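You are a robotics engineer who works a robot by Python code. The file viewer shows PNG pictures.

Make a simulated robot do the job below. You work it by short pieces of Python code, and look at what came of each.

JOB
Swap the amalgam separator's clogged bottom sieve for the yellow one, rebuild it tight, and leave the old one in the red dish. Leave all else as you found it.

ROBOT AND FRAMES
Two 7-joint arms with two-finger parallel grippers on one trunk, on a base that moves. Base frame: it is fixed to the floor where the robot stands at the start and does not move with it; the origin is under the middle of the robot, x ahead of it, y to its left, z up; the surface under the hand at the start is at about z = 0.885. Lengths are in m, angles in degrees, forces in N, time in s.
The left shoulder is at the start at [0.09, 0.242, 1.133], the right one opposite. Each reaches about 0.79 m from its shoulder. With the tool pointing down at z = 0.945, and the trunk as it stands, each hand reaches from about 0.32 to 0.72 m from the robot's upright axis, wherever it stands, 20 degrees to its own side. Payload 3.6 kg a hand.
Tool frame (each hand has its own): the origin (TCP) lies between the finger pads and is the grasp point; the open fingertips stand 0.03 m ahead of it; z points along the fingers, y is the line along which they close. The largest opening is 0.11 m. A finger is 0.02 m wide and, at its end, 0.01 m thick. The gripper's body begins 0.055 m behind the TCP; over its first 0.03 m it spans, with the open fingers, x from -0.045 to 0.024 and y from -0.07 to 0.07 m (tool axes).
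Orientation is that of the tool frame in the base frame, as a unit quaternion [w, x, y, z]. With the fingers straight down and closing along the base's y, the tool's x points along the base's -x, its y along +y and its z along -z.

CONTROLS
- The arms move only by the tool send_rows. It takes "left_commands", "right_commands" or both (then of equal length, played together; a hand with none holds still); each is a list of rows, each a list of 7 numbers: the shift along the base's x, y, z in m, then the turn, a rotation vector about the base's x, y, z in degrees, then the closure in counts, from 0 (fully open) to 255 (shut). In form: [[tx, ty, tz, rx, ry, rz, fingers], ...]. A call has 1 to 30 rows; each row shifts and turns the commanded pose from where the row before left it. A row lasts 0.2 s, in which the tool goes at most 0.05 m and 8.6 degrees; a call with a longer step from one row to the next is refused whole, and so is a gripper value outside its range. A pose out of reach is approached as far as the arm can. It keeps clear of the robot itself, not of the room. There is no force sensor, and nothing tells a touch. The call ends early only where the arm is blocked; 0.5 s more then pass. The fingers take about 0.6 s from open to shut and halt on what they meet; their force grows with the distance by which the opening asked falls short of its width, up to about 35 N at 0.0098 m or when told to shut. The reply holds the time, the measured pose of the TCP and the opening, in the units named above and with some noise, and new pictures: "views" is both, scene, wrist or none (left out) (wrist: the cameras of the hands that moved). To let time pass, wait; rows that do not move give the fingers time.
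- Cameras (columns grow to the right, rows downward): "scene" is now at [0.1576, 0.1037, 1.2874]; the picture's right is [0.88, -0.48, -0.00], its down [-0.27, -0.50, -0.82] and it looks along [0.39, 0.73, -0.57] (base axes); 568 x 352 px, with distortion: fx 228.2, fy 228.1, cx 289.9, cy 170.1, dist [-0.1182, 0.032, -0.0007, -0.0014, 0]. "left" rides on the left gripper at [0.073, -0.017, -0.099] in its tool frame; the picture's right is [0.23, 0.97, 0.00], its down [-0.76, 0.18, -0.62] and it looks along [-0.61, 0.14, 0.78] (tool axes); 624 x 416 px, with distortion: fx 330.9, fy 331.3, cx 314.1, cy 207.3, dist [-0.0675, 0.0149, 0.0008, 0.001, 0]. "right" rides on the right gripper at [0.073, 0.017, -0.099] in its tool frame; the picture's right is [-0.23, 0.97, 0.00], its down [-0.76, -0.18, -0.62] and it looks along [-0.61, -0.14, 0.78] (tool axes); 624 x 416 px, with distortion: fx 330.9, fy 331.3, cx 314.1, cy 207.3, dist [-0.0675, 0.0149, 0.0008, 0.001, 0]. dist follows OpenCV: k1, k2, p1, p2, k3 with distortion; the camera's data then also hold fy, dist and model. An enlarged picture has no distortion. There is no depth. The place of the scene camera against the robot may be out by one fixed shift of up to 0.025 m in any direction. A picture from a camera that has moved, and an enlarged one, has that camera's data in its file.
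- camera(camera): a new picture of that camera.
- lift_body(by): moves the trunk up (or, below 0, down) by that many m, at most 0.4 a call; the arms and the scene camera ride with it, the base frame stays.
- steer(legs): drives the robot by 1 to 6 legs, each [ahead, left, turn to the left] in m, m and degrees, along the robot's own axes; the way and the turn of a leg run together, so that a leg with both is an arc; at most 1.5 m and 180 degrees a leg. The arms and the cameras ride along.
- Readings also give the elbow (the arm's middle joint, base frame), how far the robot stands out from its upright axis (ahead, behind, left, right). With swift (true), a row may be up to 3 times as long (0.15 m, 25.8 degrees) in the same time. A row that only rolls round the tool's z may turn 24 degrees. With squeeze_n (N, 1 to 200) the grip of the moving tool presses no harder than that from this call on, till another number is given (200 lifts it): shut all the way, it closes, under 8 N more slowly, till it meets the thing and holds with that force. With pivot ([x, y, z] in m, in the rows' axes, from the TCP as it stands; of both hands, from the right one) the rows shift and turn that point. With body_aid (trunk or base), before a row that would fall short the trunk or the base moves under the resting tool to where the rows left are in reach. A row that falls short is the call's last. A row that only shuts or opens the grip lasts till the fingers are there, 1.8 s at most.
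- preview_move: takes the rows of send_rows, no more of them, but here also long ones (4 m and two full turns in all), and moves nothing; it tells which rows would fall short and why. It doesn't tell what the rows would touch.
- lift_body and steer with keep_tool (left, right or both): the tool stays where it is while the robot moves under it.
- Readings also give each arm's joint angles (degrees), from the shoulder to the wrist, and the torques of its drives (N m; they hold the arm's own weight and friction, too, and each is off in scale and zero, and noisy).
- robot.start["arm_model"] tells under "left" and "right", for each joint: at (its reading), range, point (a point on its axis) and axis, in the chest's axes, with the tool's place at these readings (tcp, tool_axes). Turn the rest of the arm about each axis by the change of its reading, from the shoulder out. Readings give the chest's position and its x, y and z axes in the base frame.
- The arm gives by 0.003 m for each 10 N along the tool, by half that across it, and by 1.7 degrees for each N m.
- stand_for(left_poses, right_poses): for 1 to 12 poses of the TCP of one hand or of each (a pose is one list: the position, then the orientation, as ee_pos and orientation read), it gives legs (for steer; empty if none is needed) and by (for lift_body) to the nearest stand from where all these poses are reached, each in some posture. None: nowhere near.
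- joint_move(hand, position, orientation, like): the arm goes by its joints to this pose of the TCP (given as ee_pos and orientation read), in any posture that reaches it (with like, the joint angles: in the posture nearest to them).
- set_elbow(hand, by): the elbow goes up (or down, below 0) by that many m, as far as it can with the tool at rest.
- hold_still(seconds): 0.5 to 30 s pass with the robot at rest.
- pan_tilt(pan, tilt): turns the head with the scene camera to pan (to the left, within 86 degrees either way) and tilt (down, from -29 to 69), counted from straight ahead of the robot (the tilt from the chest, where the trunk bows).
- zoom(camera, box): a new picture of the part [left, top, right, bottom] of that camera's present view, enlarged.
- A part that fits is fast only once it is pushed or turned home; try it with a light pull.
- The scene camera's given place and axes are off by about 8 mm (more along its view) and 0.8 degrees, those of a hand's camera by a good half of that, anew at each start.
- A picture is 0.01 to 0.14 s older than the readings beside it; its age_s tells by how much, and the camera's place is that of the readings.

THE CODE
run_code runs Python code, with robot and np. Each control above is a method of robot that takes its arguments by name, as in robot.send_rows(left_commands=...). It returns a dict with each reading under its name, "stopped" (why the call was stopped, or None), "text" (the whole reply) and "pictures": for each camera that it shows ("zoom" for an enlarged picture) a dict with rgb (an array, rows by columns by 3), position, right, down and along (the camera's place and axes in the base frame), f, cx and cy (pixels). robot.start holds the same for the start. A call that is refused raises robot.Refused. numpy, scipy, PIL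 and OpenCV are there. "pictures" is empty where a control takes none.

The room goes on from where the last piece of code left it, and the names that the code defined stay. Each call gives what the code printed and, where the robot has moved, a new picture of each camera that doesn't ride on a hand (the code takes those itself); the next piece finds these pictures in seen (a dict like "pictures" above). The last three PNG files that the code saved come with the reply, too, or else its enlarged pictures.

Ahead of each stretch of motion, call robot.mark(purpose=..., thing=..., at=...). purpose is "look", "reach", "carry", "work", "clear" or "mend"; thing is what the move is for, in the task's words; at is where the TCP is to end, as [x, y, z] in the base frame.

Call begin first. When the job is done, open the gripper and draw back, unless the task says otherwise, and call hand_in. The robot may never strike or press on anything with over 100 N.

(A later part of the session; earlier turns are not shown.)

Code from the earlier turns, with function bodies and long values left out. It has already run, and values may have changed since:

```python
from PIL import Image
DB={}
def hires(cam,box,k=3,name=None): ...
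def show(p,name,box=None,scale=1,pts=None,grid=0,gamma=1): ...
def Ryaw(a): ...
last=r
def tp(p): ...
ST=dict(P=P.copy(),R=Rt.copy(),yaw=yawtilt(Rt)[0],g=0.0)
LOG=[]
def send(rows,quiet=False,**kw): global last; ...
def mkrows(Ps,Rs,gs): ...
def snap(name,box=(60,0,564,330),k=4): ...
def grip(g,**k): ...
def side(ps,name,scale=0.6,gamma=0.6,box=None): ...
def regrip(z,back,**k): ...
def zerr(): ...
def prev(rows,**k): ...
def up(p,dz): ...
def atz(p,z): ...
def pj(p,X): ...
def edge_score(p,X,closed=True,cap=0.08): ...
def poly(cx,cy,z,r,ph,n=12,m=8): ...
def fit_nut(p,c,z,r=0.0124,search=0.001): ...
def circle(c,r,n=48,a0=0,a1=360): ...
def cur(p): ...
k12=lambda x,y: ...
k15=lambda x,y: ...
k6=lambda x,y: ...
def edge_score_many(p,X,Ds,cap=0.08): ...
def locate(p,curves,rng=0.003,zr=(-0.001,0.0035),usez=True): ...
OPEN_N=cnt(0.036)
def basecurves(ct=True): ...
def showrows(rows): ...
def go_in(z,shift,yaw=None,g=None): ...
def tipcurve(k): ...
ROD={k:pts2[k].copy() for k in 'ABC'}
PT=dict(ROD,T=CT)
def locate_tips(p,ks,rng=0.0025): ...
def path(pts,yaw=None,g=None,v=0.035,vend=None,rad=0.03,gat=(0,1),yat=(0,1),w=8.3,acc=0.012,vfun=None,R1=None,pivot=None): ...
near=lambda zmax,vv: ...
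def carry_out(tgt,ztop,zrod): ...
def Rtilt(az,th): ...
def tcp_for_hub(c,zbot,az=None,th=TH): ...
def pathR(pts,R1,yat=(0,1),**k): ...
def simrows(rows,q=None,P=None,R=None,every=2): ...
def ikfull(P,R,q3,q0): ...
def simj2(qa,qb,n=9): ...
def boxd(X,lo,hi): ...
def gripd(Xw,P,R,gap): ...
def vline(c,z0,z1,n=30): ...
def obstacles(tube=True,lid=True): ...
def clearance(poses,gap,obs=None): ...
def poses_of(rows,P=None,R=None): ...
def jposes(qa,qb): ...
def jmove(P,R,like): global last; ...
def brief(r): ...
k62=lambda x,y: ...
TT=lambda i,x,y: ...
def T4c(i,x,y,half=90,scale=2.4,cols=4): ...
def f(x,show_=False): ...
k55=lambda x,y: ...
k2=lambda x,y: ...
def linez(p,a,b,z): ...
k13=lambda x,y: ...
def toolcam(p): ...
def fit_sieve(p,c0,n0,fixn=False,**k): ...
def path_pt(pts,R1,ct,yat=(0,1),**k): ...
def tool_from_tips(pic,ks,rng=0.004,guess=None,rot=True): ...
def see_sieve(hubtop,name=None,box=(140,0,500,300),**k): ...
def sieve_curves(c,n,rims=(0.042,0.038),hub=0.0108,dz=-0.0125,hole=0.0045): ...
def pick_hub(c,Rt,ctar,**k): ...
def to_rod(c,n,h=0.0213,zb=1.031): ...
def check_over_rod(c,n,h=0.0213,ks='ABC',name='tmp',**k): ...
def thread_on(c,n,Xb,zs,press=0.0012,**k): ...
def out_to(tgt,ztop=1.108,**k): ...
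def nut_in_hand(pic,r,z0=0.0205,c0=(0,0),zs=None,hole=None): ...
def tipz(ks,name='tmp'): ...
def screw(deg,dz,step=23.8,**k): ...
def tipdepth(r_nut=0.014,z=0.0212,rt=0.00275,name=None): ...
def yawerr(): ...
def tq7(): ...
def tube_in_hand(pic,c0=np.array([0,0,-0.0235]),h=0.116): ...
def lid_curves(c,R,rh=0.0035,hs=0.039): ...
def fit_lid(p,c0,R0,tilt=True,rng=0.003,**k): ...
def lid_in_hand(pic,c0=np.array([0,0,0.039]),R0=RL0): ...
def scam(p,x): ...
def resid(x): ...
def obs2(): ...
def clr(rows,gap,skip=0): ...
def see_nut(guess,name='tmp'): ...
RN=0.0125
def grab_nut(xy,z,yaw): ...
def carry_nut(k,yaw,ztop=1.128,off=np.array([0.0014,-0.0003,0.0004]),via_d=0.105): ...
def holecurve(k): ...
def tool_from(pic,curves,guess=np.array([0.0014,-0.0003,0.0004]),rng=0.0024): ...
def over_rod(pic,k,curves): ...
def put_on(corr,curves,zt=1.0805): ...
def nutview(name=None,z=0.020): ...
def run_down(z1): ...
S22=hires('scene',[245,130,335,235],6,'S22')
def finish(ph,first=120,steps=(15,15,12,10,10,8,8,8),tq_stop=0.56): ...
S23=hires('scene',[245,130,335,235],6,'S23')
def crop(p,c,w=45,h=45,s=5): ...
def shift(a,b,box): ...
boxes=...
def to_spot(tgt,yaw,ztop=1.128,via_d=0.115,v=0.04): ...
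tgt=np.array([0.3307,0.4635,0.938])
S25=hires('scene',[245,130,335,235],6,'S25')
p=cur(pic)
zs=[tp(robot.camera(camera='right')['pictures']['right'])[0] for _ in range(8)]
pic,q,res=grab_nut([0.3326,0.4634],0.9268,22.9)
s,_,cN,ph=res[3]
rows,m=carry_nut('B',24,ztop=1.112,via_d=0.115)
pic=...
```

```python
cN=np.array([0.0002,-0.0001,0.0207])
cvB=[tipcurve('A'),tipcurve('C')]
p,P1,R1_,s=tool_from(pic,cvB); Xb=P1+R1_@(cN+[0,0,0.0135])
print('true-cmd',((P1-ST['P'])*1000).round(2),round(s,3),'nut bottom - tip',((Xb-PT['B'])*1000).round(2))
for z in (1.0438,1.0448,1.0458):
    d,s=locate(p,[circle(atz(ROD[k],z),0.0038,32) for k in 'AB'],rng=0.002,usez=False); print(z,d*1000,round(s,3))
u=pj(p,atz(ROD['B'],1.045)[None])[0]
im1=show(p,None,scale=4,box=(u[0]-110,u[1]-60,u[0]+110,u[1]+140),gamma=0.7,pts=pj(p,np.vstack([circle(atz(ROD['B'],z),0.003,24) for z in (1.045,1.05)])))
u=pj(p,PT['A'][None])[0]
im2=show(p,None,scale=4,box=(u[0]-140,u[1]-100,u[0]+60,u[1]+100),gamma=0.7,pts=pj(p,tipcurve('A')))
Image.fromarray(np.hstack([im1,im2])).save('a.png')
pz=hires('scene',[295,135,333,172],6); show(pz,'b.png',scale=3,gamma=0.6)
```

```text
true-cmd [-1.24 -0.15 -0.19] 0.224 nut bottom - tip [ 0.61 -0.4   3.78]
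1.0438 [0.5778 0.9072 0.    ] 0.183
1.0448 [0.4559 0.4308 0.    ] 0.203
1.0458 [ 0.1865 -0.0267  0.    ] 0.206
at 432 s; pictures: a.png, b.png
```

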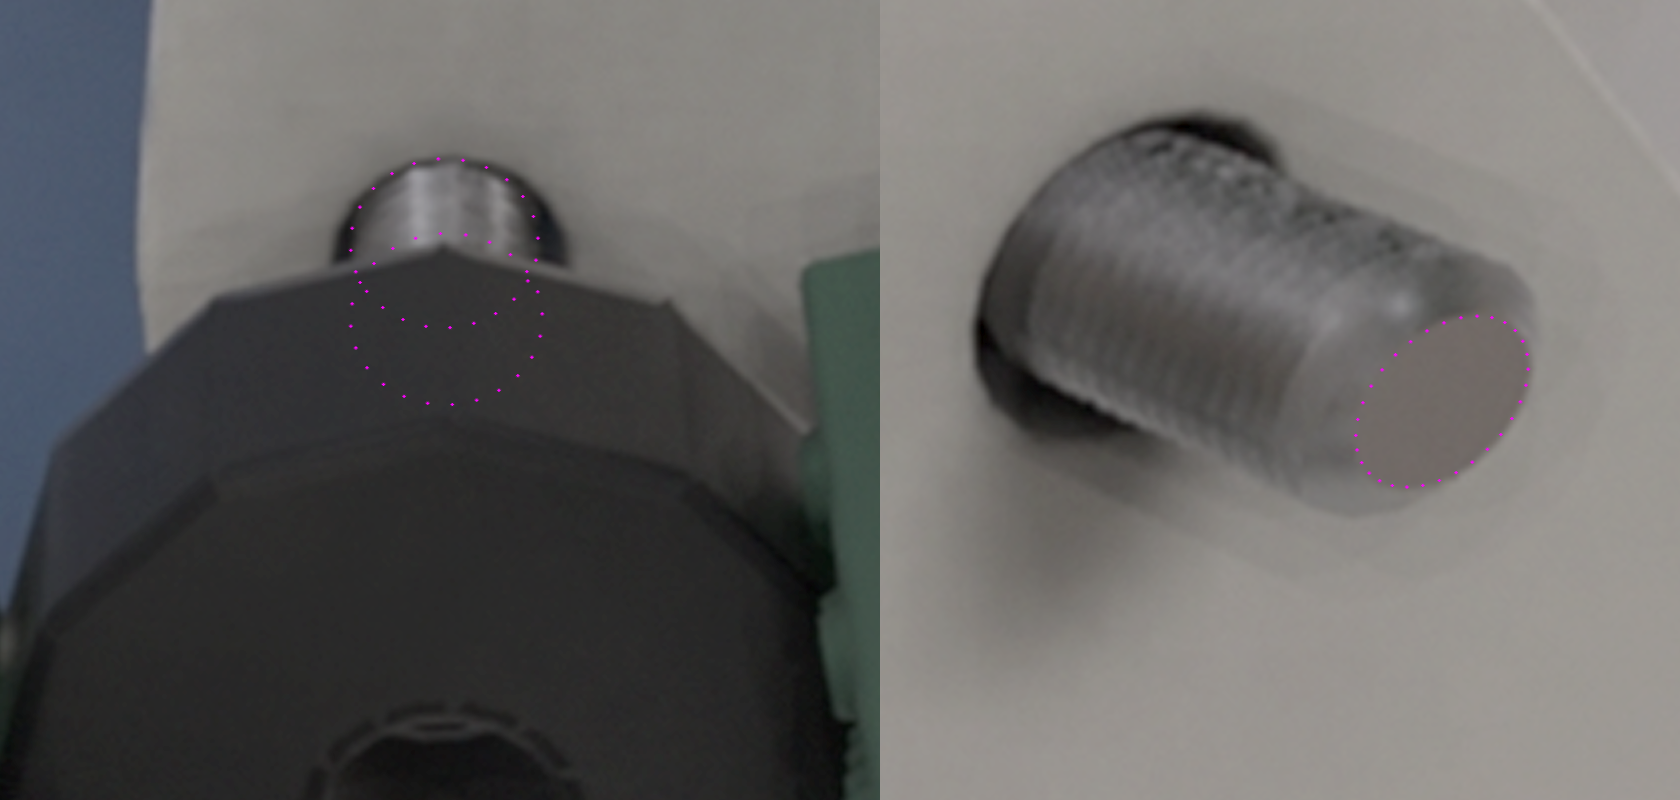

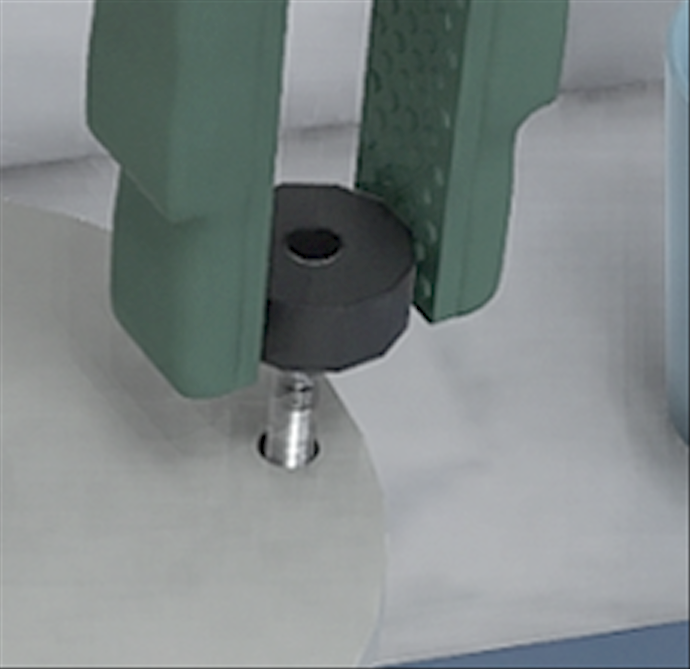

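```python
if put_on([-0.0005,0.0004],cvB,zt=1.0817):
    robot.mark(purpose='work',thing='black nut',at=[float(ROD['B'][0]),float(ROD['B'][1]),1.078])
    pa,c,ph,s=nutview(z=0.0207); print(c,ph,s)
    screw(-330,-0.0009)
    pb,c,ph,s=nutview(z=0.0207); print(c,ph,s)
    side([pa,pb],'a.png',scale=0.9,gamma=0.5)
```

```text
half on: true-cmd [-0.81  0.67 -0.65] 0.228 -0.3
t=434.3 P=[0.4516 0.5378 1.0827] err(mm)=[ 0.1 -1.1  1. ] read=[ 1.2 -0.6  1.1] rot err=[-0.13 -0.01 -0.15] gap=0.0225 q=[114.8, 35.7, -116.8, 92.1, -100.6, 89.6, -161.1] tq=[14.7, -3.01, 5.06, -1.23, 0.28, 0.04, -0.19] elbow=[0.3232, 0.2853, 1.3378] stopped=None
on: true [0.4516 0.5412 1.0835] true-cmd [0.16 2.43 1.75] 0.19 1.04
[ 0.0005 -0.0001  0.0207] 12.074219840825858 0.228815314428501
t=437.5 P=[0.4511 0.5387 1.0811] err(mm)=[-0.3 -0.2  0.3] read=[-1.4 -0.8  1.6] rot err=[-0.01  0.05 -0.29] gap=0.0224 q=[97.9, 39.2, -92.2, 92.1, -122.8, 108.9, 162.7] tq=[14.11, -1.15, 5.31, 0.02, 0.24, -0.07, -0.17] elbow=[0.3324, 0.2744, 1.2732] stopped=None
[ 0.0002 -0.0002  0.0207] 6.517054313836077 0.2129631610203142
at 437 s; pictures: scene, a.png
```

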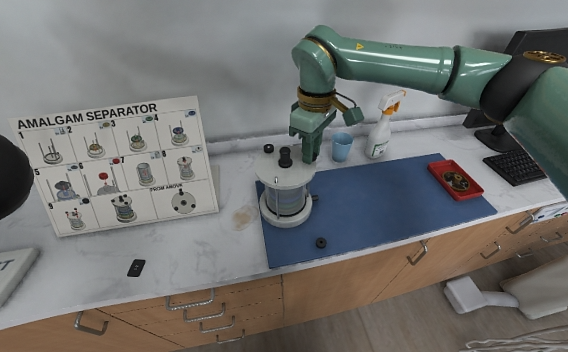

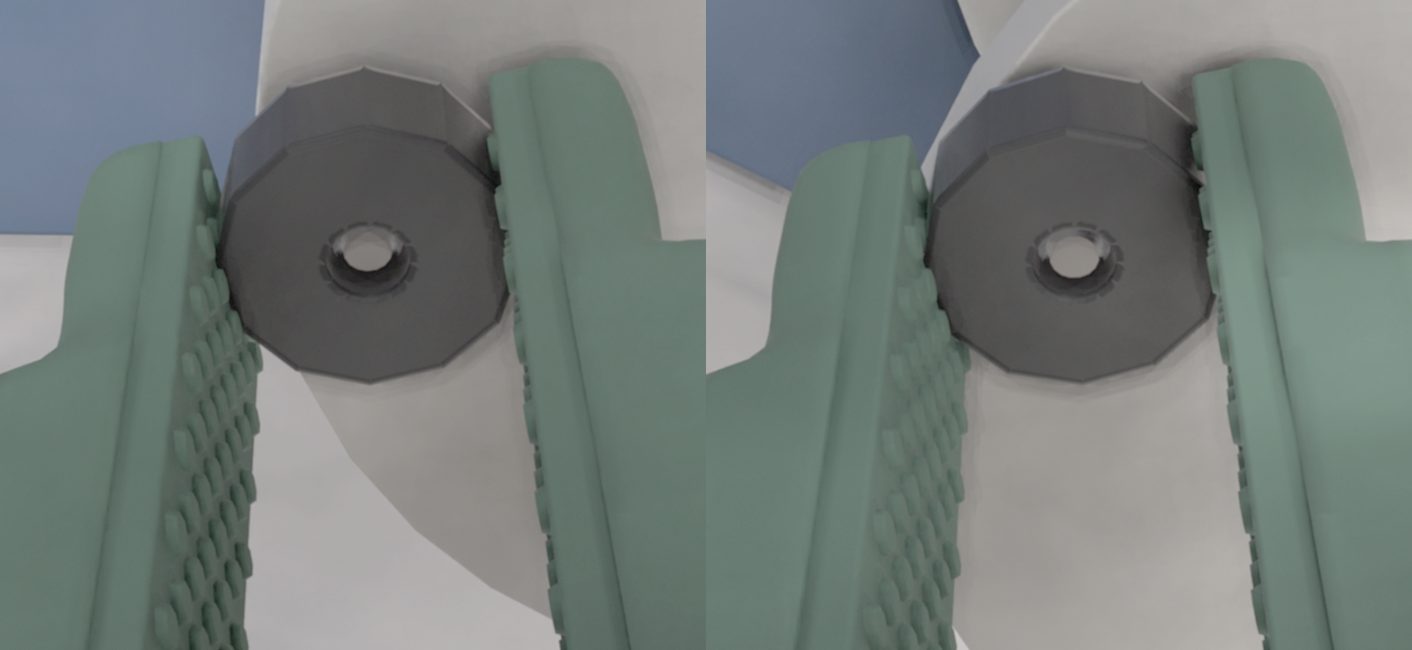

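```python
def run_down(z1,zt=0.0205):
    z=z1
    for i in range(3):
        regrip(z,330,quiet=True); g0=last['right_finger_gap']
        screw(-330,-0.00092,quiet=True)
        pc,c,ph,s=nutview(z=zt); zn=zt+c[0]/0.65
        print(g0,last['right_finger_gap'],'zerr',round(zerr(),1),'tq',round(tq7()+0.19,2),'nut z in tool',round(zn,4),'phase',round(ph,1),last['stopped'])
        if last['stopped']: break
        dz=float(np.clip(zt-zn,-0.001,0.0015)); z=ST['P'][2]+(dz if abs(dz)>0.0007 else 0)
    return pc,ph,z
pc,ph,zB=run_down(1.0817)
S26=hires('scene',[245,130,335,235],6,'S26')
side([pb,pc],'a.png',scale=0.9,gamma=0.5)
Image.fromarray(np.hstack([crop(p_,(192,305)) for p_ in (S22,S23,S25,S26)])).save('b.png')
def protA(p_): 
    a=shift(S22,p_,boxes['tipA']); b=shift(S22,p_,boxes['holeA']); return a,b
for p_ in (S23,S25,S26): print(protA(p_))
print(ST['P'],ST['yaw'],zB)
```

```text
0.0237 0.0237 zerr -0.6 tq 0.03 nut z in tool 0.0212 phase 9.1 None
0.0234 0.0234 zerr -1.8 tq 0.02 nut z in tool 0.02 phase 8.4 None
0.0222 0.0225 zerr -0.8 tq 0.01 nut z in tool 0.0197 phase 8.7 None
((array([0.85, 6.58]), 0.96), (array([0.03, 2.68]), 0.8))
((array([0.07, 3.29]), 0.92), (array([-0.58, -0.89]), 0.77))
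((array([-1.16,  7.31]), 0.9), (array([-1.63,  5.95]), 0.84))
[0.4514 0.5388 1.0789] -305.99999999999994 1.0796954942097163
at 460 s; pictures: scene, a.png, b.png
```

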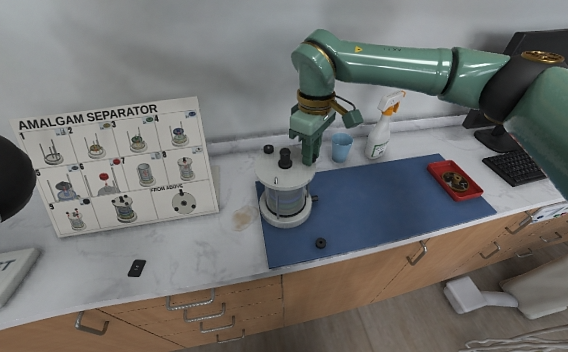

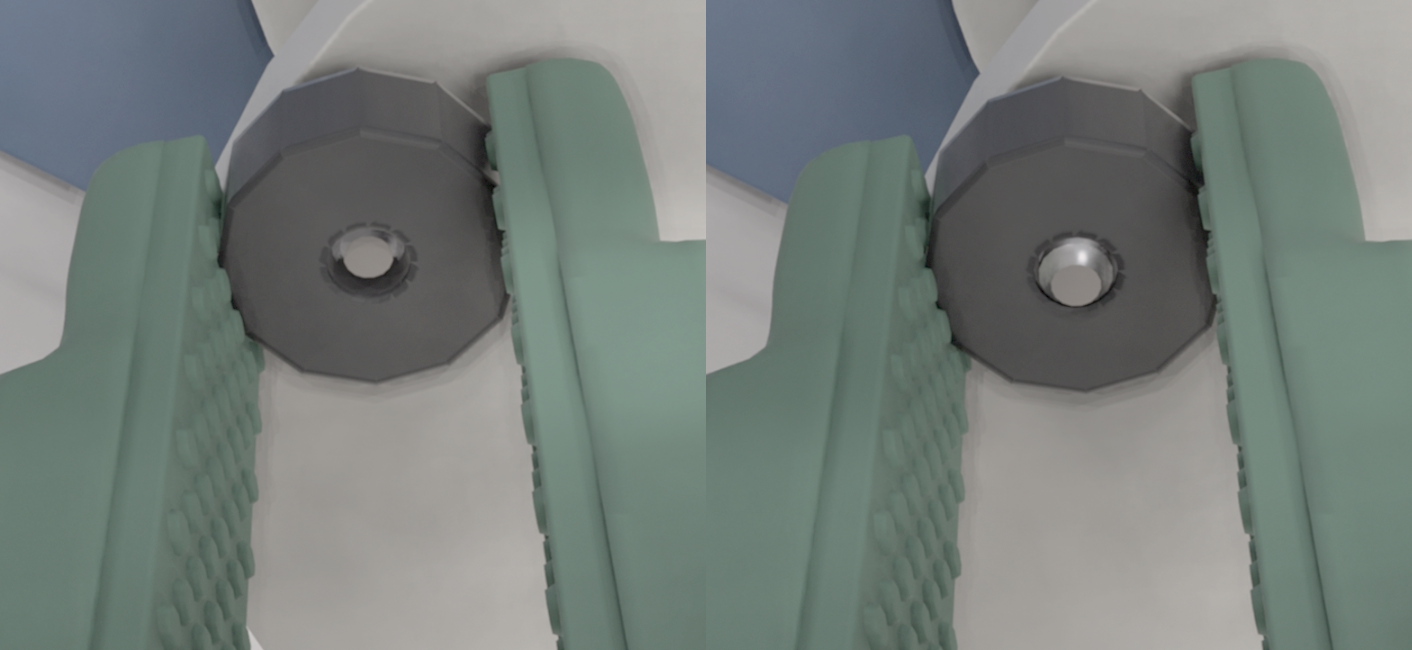

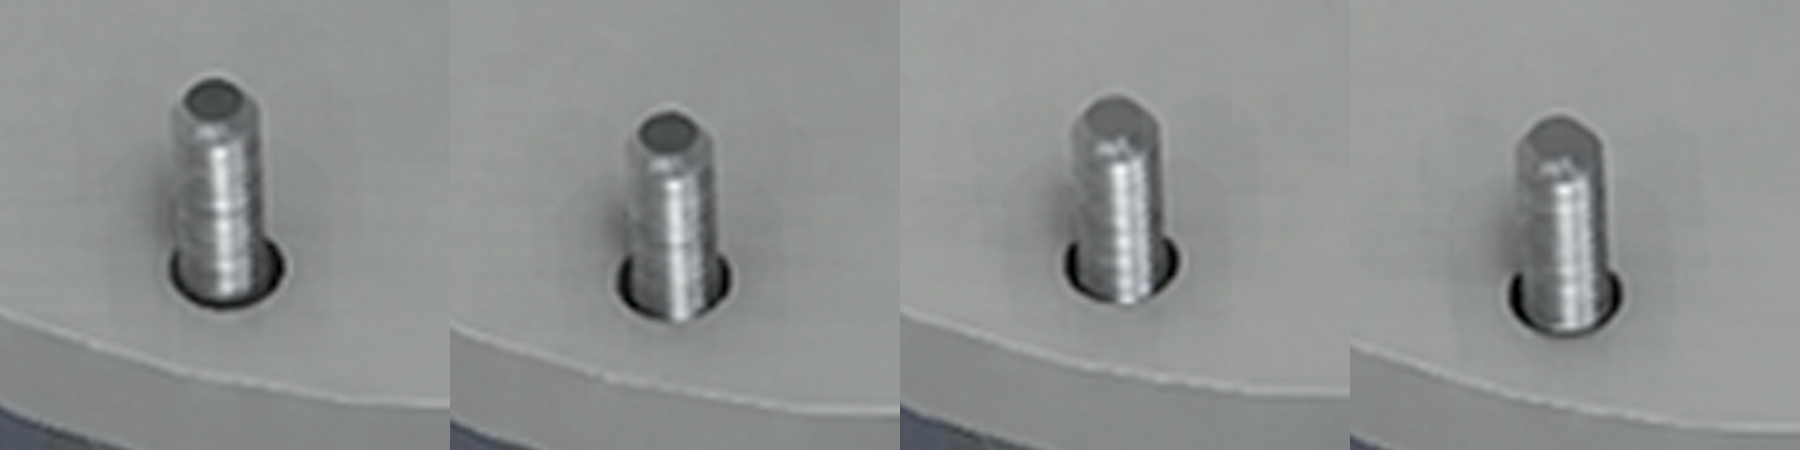

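```python
def finish(ph,z,first=120,steps=(15,15,12,10,10,8,8,8),tq_stop=0.56,watch=None,base=210):
    back=base+((15-ph+15)%30-15)
    regrip(z,back,quiet=True); print('gap',last['right_finger_gap'],'idle',tq7(),'yaw',ST['yaw'])
    y0=ST['yaw']; screw(-first,-0.0002,quiet=True); print(round(ST['yaw']-y0),round(tq7()+0.19,2),round(yawerr(),2))
    return more(y0,steps,tq_stop,watch),y0
def more(y0,steps,tq_stop,watch=None):
    for d_ in steps:
        screw(-d_,0,quiet=True); pic,c,ph,s=nutview(z=0.0205)
        print(round(ST['yaw']-y0),round(tq7()+0.19,2),round(yawerr(),2),last['right_finger_gap'],'phase',round(ph,1),round(s,3),last['stopped'],watch() if watch else '')
        if last['stopped'] or tq7()+0.19>tq_stop: break
    return pic
def wA():
    global S27
    S27=hires('scene',[245,130,335,235],6); a,b=protA(S27); return round(float(a[0][1]*0.95-b[0][1]),2),a[1],b[1]
pd,y0=finish(ph,zB,steps=(15,15,12,10),tq_stop=0.4,watch=wA)
side([pc,pd],'a.png',scale=0.9,gamma=0.5)
Image.fromarray(np.hstack([crop(p_,(192,305)) for p_ in (S22,S25,S26,S27)])).save('b.png')
```

```text
gap 0.023 idle -0.21 yaw -89.73693946884879
-120 0.17 0.55
-135 0.13 0.58 0.023 phase 16.1 0.244 None (0.42, 0.92, 0.96)
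-150 0.27 0.5 0.023 phase 12.2 0.243 None (0.31, 0.9, 0.95)
-162 0.36 1.02 0.023 phase 14.9 0.249 None (0.3, 0.93, 0.96)
-172 0.41 1.07 0.0232 phase 13.1 0.249 None (0.29, 0.92, 0.94)
at 468 s; pictures: scene, a.png, b.png
```

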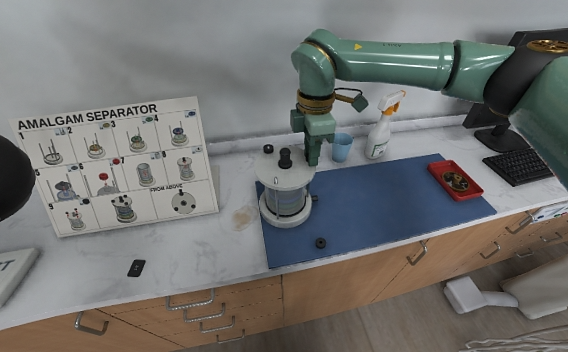

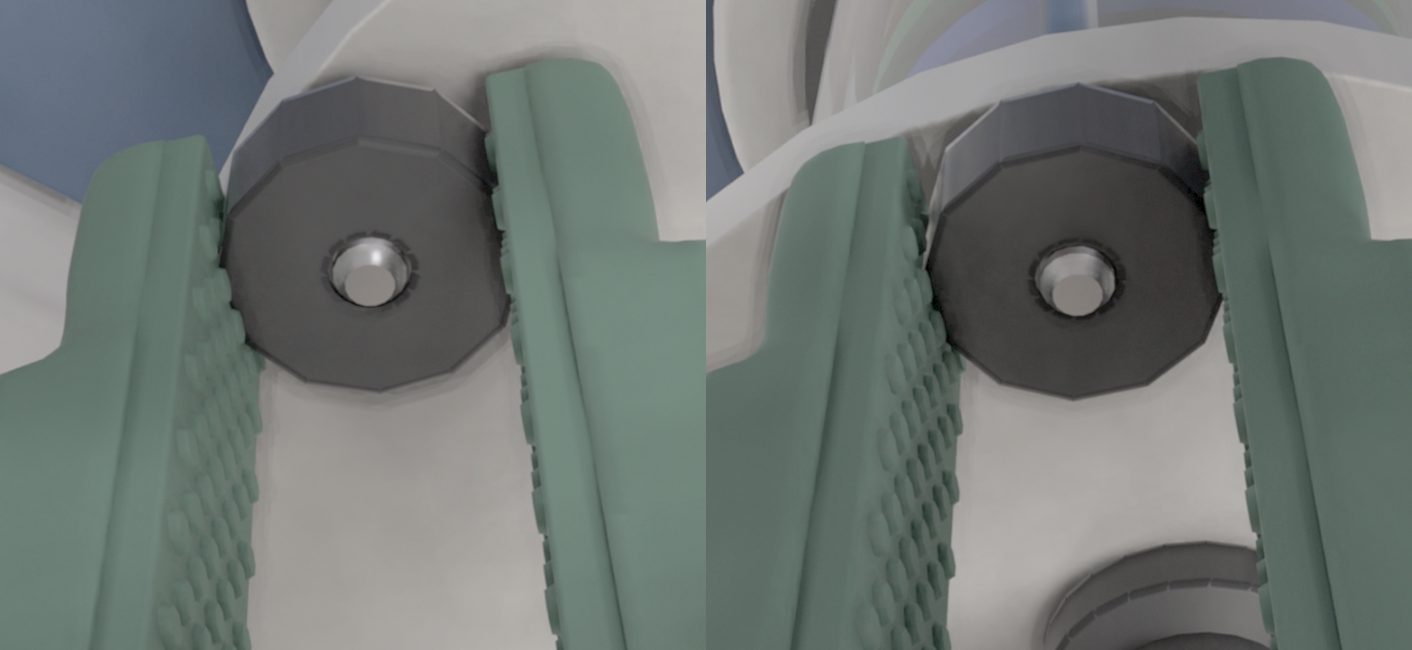

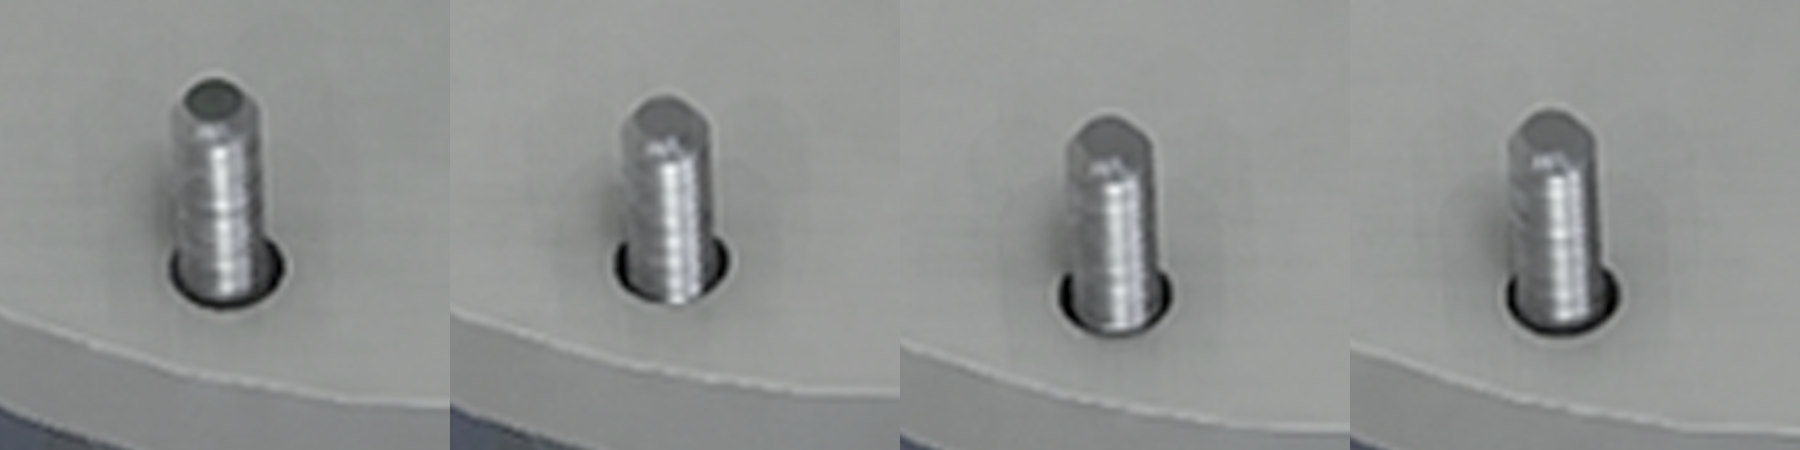

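```python
pd=more(y0,(14,12,10),0.56,wA)
side([pc,pd],'a.png',scale=0.9,gamma=0.5); print(ST['yaw'],last['right_joint angles'])
```

```text
-186 0.27 0.63 0.0235 phase 29.2 0.237 None (0.26, 0.9, 0.98)
-198 0.04 0.08 0.0234 phase 17.3 0.227 None (0.17, 0.92, 0.95)
-208 0.27 0.67 0.0222 phase 8.8 0.21 None (0.11, 0.92, 0.96)
-297.7369394688488 [99.6, 39.3, -95.2, 92.2, -120.0, 105.8, 154.9]
at 470 s; pictures: scene, a.png
```

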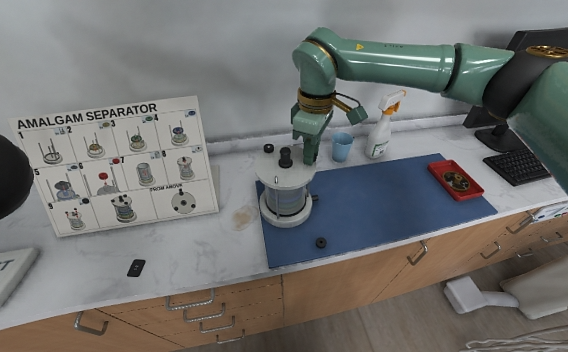

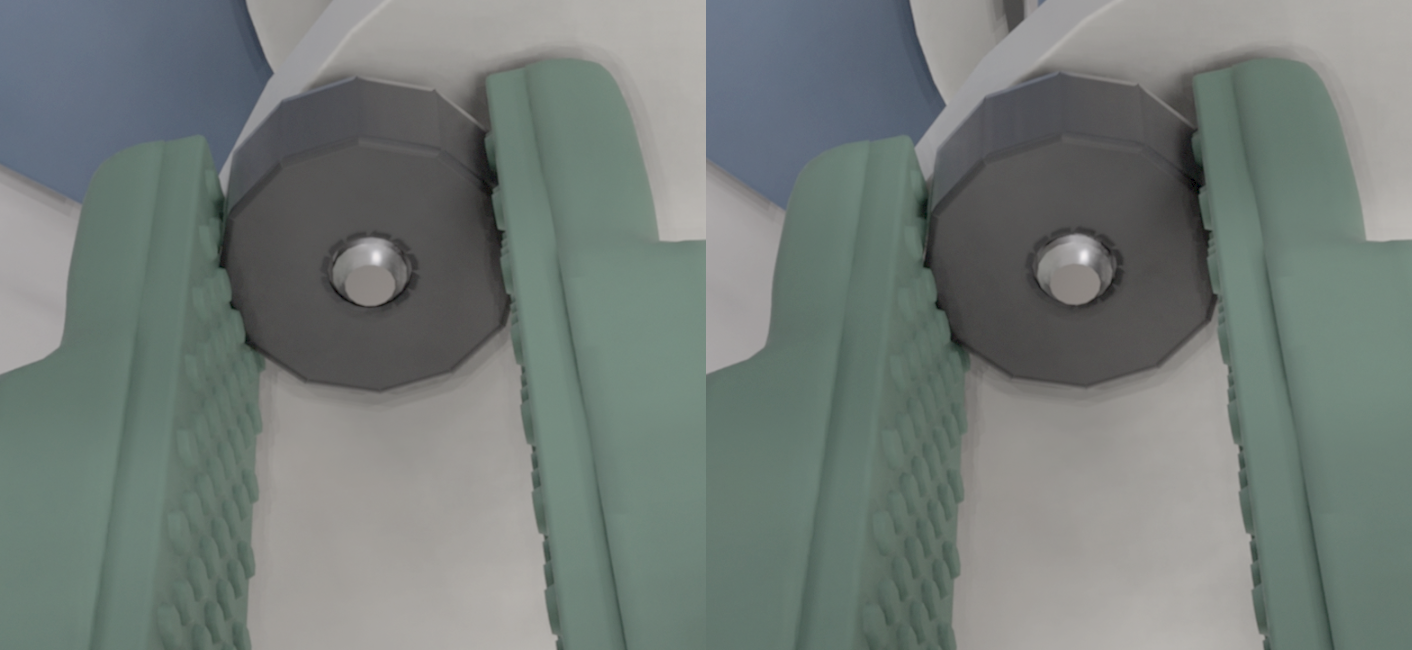

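```python
pd=more(y0,(8,),0.56,wA)
side([pc,pd],'a.png',scale=0.9,gamma=0.5); print(ST['yaw'],last['right_joint angles'])
```

```text
-216 0.48 1.17 0.0222 phase 5.2 0.214 None (0.12, 0.91, 0.92)
-305.7369394688488 [98.9, 39.4, -94.2, 92.5, -121.0, 106.5, 162.3]
at 470 s; pictures: scene, a.png
```

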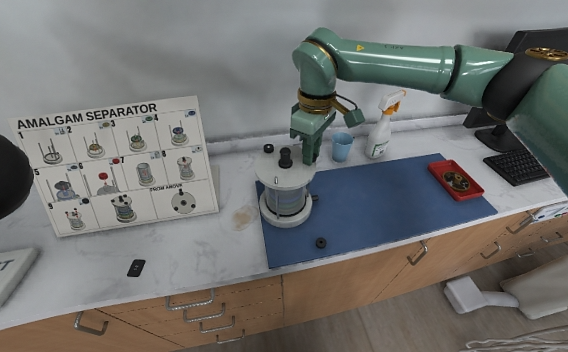

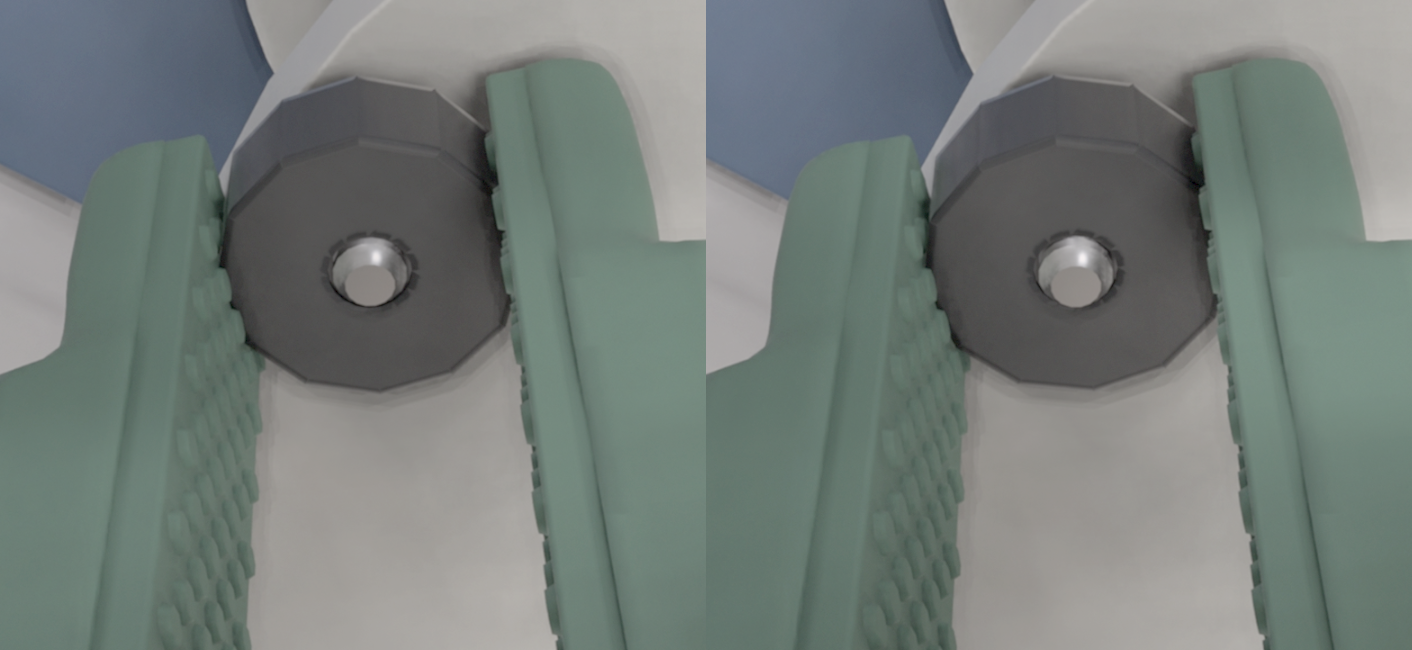

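```python
robot.mark(purpose='clear',thing='black nut',at=[float(ROD['B'][0]),float(ROD['B'][1]),1.116])
grip(OPEN_N,quiet=True)
print([((np.array(r_['right_ee_pos'])-s_['P'])*1000).round(1) for s_,r_ in LOG[-8:]])
tgt=np.array([0.3225,0.5188,0.939])
def to_spot2(tgt,yaw,ztop=1.112):
    X0=ST['P'].copy()
    rows=path([atz(X0,ztop+0.004),atz(tgt+(X0-tgt)*0.06,ztop-0.004),up(tgt,0.09),tgt],v=0.04,rad=0.02,vend=0.004)
    Ps=X0+np.cumsum(np.array(rows)[:,:3],0); k=int(np.argmax(Ps[:,2]>=1.10))+1
    e=int(np.max(np.where(Ps[:,2]>1.0)))+1
    n=max(e-k,int(np.ceil(abs(yaw-ST['yaw'])/24))+1); src=Ps[k-1:e]
    Q=np.array([np.interp(np.arange(1,n+1)/n,np.linspace(0,1,len(src)),src[:,j]) for j in range(3)]).T
    wt=np.ones(n); wt[0]=wt[-1]=0.5; f=np.cumsum(wt)/wt.sum()
    Ps=np.vstack([Ps[:k],Q,Ps[e:]]); ys=np.r_[np.full(k,ST['yaw']),ST['yaw']+(yaw-ST['yaw'])*f,np.full(len(Ps)-k-n,yaw)]
    return mkrows(Ps,[Ryaw(y) for y in ys],np.full(len(Ps),ST['g']))
rows=to_spot2(tgt,34.6); print(np.round(rows,3)); prev(rows,swift=True); print(clearance(poses_of(rows)[4:],0.036,obs2()))
```

```text
[array([-0.3, -0.9, -1.6]), array([ 0.1, -1. , -1.5]), array([-0.3, -0.6, -1.6]), array([-0.3,  0.7, -2. ]), array([-0.6,  0.2, -1.9]), array([-0.1,  0.6, -1.7]), array([-0.6,  0.4, -1.9]), array([-1.4,  1.3, -1.4])]
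[[  0.      0.      0.012   0.      0.     -0.    171.545]
 [ -0.006  -0.001   0.021   0.      0.      0.    171.545]
 [ -0.012  -0.002   0.      0.      0.     11.345 171.545]
 [ -0.012  -0.002   0.      0.      0.     22.689 171.545]
 [ -0.013  -0.002   0.      0.      0.     22.689 171.545]
 [ -0.014  -0.002  -0.001   0.      0.     22.689 171.545]
 [ -0.014  -0.002  -0.001   0.      0.     22.689 171.545]
 [ -0.014  -0.002  -0.001   0.      0.     22.689 171.545]
 [ -0.014  -0.002  -0.002   0.      0.     22.689 171.545]
 [ -0.014  -0.002  -0.002   0.      0.     22.689 171.545]
 [ -0.005  -0.001  -0.012   0.      0.     22.689 171.545]
 [ -0.005  -0.001  -0.012   0.      0.     22.689 171.545]
 [ -0.004  -0.001  -0.013   0.      0.     22.689 171.545]
 [ -0.001  -0.     -0.014   0.      0.     22.689 171.545]
 [ -0.001  -0.     -0.014   0.      0.     22.689 171.545]
 [ -0.001  -0.     -0.013   0.      0.     22.689 171.545]
 [ -0.     -0.     -0.012   0.      0.     22.689 171.545]
 [ -0.     -0.     -0.012   0.      0.     11.345 171.545]
 [  0.      0.     -0.026   0.      0.     -0.    171.545]
 [  0.      0.     -0.02    0.      0.      0.    171.545]
 [  0.      0.     -0.013   0.      0.      0.    171.545]
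 [  0.      0.     -0.007   0.      0.      0.    171.545]]
22 every row is in reach
{'A': (0.0492, 'body', 26), 'B': (0.0214, 'finger', 2), 'C': (0.0962, 'finger', 4), 'spout': (0.03, 'finger', 0), 'lid': (0.0249, 'box', 33), 'tube': (0.0439, 'box', 34), 'base': (0.0625, 'finger', 39), 'outlet': (0.0982, 'finger', 39), 'bottle': (0.2241, 'body', 0), 'cup': (0.219, 'finger', 0)}
at 471 s; pictures: scene
```

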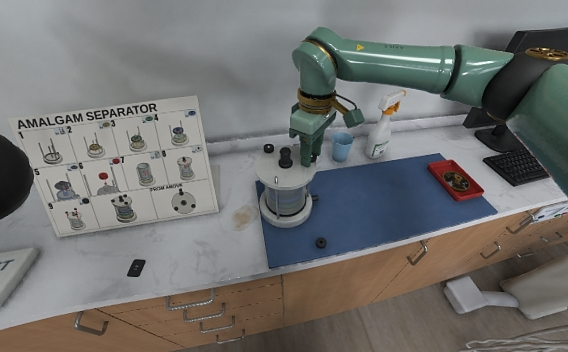

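```python
robot.mark(purpose='reach',thing='black nut',at=[0.3225,0.5188,0.927])
ST['P'][2]-=0.0012
send(rows,swift=True); print(zerr())
pic=snap('tmp',box=(230,80,410,240),k=6); p=cur(pic); res=[]
for z in (0.905,0.906,0.907,0.908,0.909,0.910):
    c,ph,s=fit_nut(p,np.array([0.3228-(z-0.906)*0.5,0.519-(z-0.906)*0.33,z]),z,RN,search=0.002); print(z,c.round(4),round(ph,1),round(s,3)); res.append((s,c,ph))
s,c,ph=max(res,key=lambda x:x[0]); show(p,'a.png',scale=0.6,gamma=0.6,pts=pj(p,poly(c[0],c[1],c[2],RN,ph,m=3)))
```

```text
t=475.5 P=[0.3201 0.5178 0.9367] err(mm)=[-2.4 -1.  -1.1] read=[-0.6  0.6 -0.5] rot err=[0.05 0.3  0.18] gap=0.0366 q=[104.4, 37.7, -128.8, 117.8, -117.6, 67.4, -134.5] tq=[12.72, -1.14, 4.39, 0.54, 0.07, -0.09, -0.17] elbow=[0.3284, 0.2803, 1.2893] stopped=None
-0.8181378176280729
0.905 [0.3234 0.519  0.905 ] 19.2 0.225
0.906 [0.3228 0.5187 0.906 ] 18.8 0.239
0.907 [0.3222 0.5184 0.907 ] 18.9 0.243
0.908 [0.3216 0.5182 0.908 ] 19.0 0.22
0.909 [0.3212 0.5181 0.909 ] 19.1 0.195
0.91 [0.3203 0.5181 0.91  ] 19.7 0.175
at 476 s; pictures: scene, a.png
```

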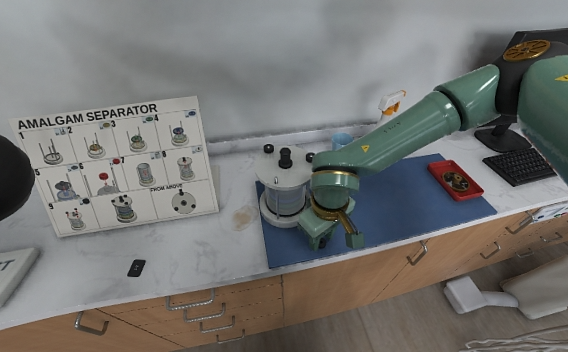

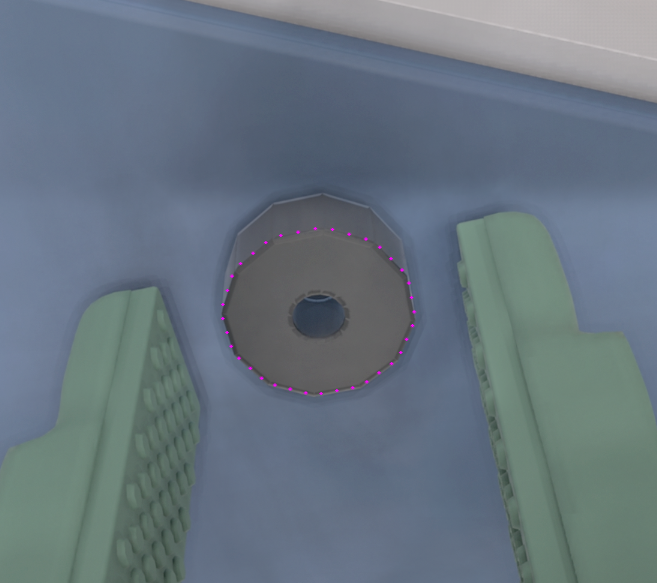

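```python
pic,q,res=grab_nut([0.3224,0.5185],0.927,34.0); DB['hA']=pic
s,_,c20,ph=res[3]; s,_,c21,ph=res[4]; cN=(c20+c21)/2; print(cN)
rows,m=carry_nut('A',37,ztop=1.112,via_d=0.132,off=np.array([0.0011,-0.0003,0.0004]))
cl=clr(rows,0.024)
if m>0.007 and abs(cN[0])<0.0015 and cl['lid']>0.012:
    send(rows)
    pic=snap('hA2'); show(pic,'a.png',scale=0.65,gamma=0.7)
```

```text
t=477.4 P=[0.3207 0.518  0.9259] err(mm)=[-1.7 -0.5 -1.1] read=[ 0.4 -1.1  0.1] rot err=[-0.05  0.07  0.29] gap=0.0229 q=[102.8, 37.3, -129.2, 117.0, -119.1, 66.5, -133.1] tq=[13.52, -1.84, 4.45, 0.36, 0.13, -0.08, -0.22] elbow=[0.3319, 0.2776, 1.2771] stopped=None
(0.182, 0.177, array([ 0.0015, -0.    ,  0.017 ]), 14.9)
(0.191, 0.234, array([0.0004, 0.0001, 0.018 ]), 14.6)
(0.209, 0.224, array([-0.0003,  0.0001,  0.019 ]), 16.1)
(0.21, 0.202, array([-0.0008, -0.0001,  0.02  ]), 19.1)
(0.224, 0.201, array([-0.0014, -0.0002,  0.021 ]), 14.4)
(0.207, 0.205, array([-0.0021, -0.0004,  0.022 ]), 15.5)
(0.218, 0.165, array([-0.0035, -0.0005,  0.023 ]), 14.8)
[-0.0011 -0.0002  0.0205]
hand {'A': 0.0117, 'B': 0.071, 'C': 0.0812, 'spout': 0.0198, 'lid': 0.024, 'tube': 0.038, 'base': 0.0613, 'outlet': 0.1, 'bottle': 0.2867, 'cup': 0.2385}
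nut {'B': 0.0821, 'C': 0.0866, 'spout': 0.0334, 'lid': 0.0195, 'tube': 0.0335, 'base': 0.0599, 'outlet': 0.1085, 'bottle': 0.3464, 'cup': 0.2912}
11 every row is in reach
t=479.9 P=[0.3845 0.6156 1.0969] err(mm)=[-0.6 -0.5 -1.1] read=[-0.3  0.5 -1.1] rot err=[-0.13 -0.09  0.  ] gap=0.0229 q=[119.1, 24.2, -117.9, 97.6, -94.0, 84.4, -158.2] tq=[15.25, -0.89, 5.17, -2.07, 0.08, -0.05, -0.17] elbow=[0.3206, 0.3495, 1.3717] stopped=None
at 480 s; pictures: scene, a.png
```

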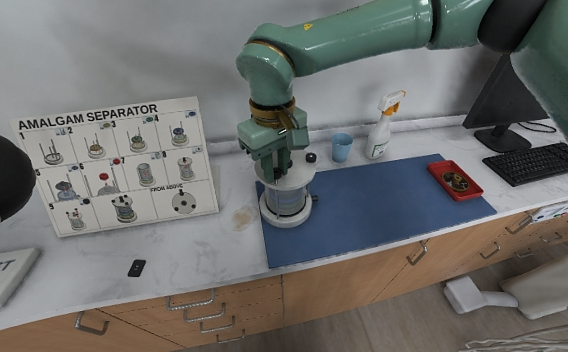

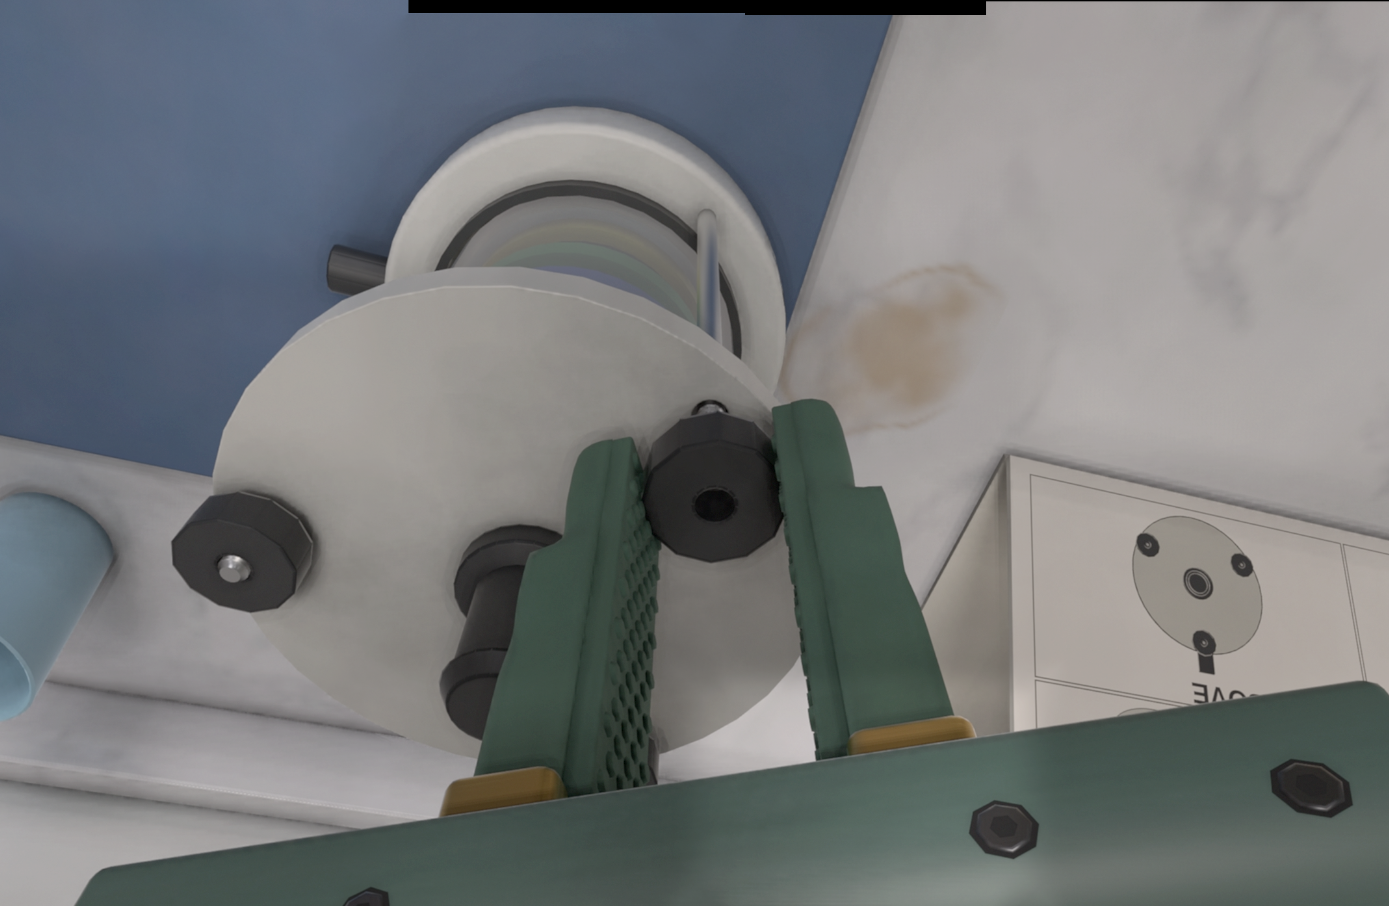

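```python
LIDD=np.array([0.,0.0001,0.])
cvA=[tipcurve('B'),holecurve('A')]
p,P1,R1_,s=tool_from(pic,cvA,guess=np.array([0.0011,-0.0003,0.0008]),rng=0.0021); Xb=P1+R1_@(cN+[0,0,0.0135])
print('true-cmd',((P1-ST['P'])*1000).round(2),round(s,3),'nut bottom - tip',((Xb-PT['A'])*1000).round(2),'in tool',(R1_.T@(Xb-PT['A'])*1000).round(2))
u=pj(p,atz(ROD['A'],1.045)[None])[0]
im1=show(p,None,scale=4,box=(u[0]-110,u[1]-60,u[0]+110,u[1]+140),gamma=0.7,pts=pj(p,np.vstack([holecurve('A')]+[circle(atz(ROD['A'],z),0.003,24) for z in (1.0438,)])))
u=pj(p,PT['B'][None])[0]
im2=show(p,None,scale=4,box=(u[0]-100,u[1]-120,u[0]+100,u[1]+80),gamma=0.7,pts=pj(p,tipcurve('B')))
Image.fromarray(np.hstack([im1,im2])).save('a.png')
u=pj(p,atz(ROD['A'],0.93)[None])[0]
show(p,'b.png',scale=3,box=(u[0]-150,u[1]-100,u[0]+150,u[1]+250),gamma=0.8,pts=pj(p,np.vstack([circle(atz(ROD['A'],z),0.003,16) for z in (0.9165,0.95,0.98)])))
pz=hires('scene',[262,160,296,195],6); show(pz,'c.png',scale=3,gamma=0.6)
```

```text
true-cmd [-2.12  0.37 -1.24] 0.216 nut bottom - tip [-0.97 -0.01  2.88] in tool [ 0.78  0.57 -2.88]
at 480 s; pictures: a.png, b.png, c.png
```

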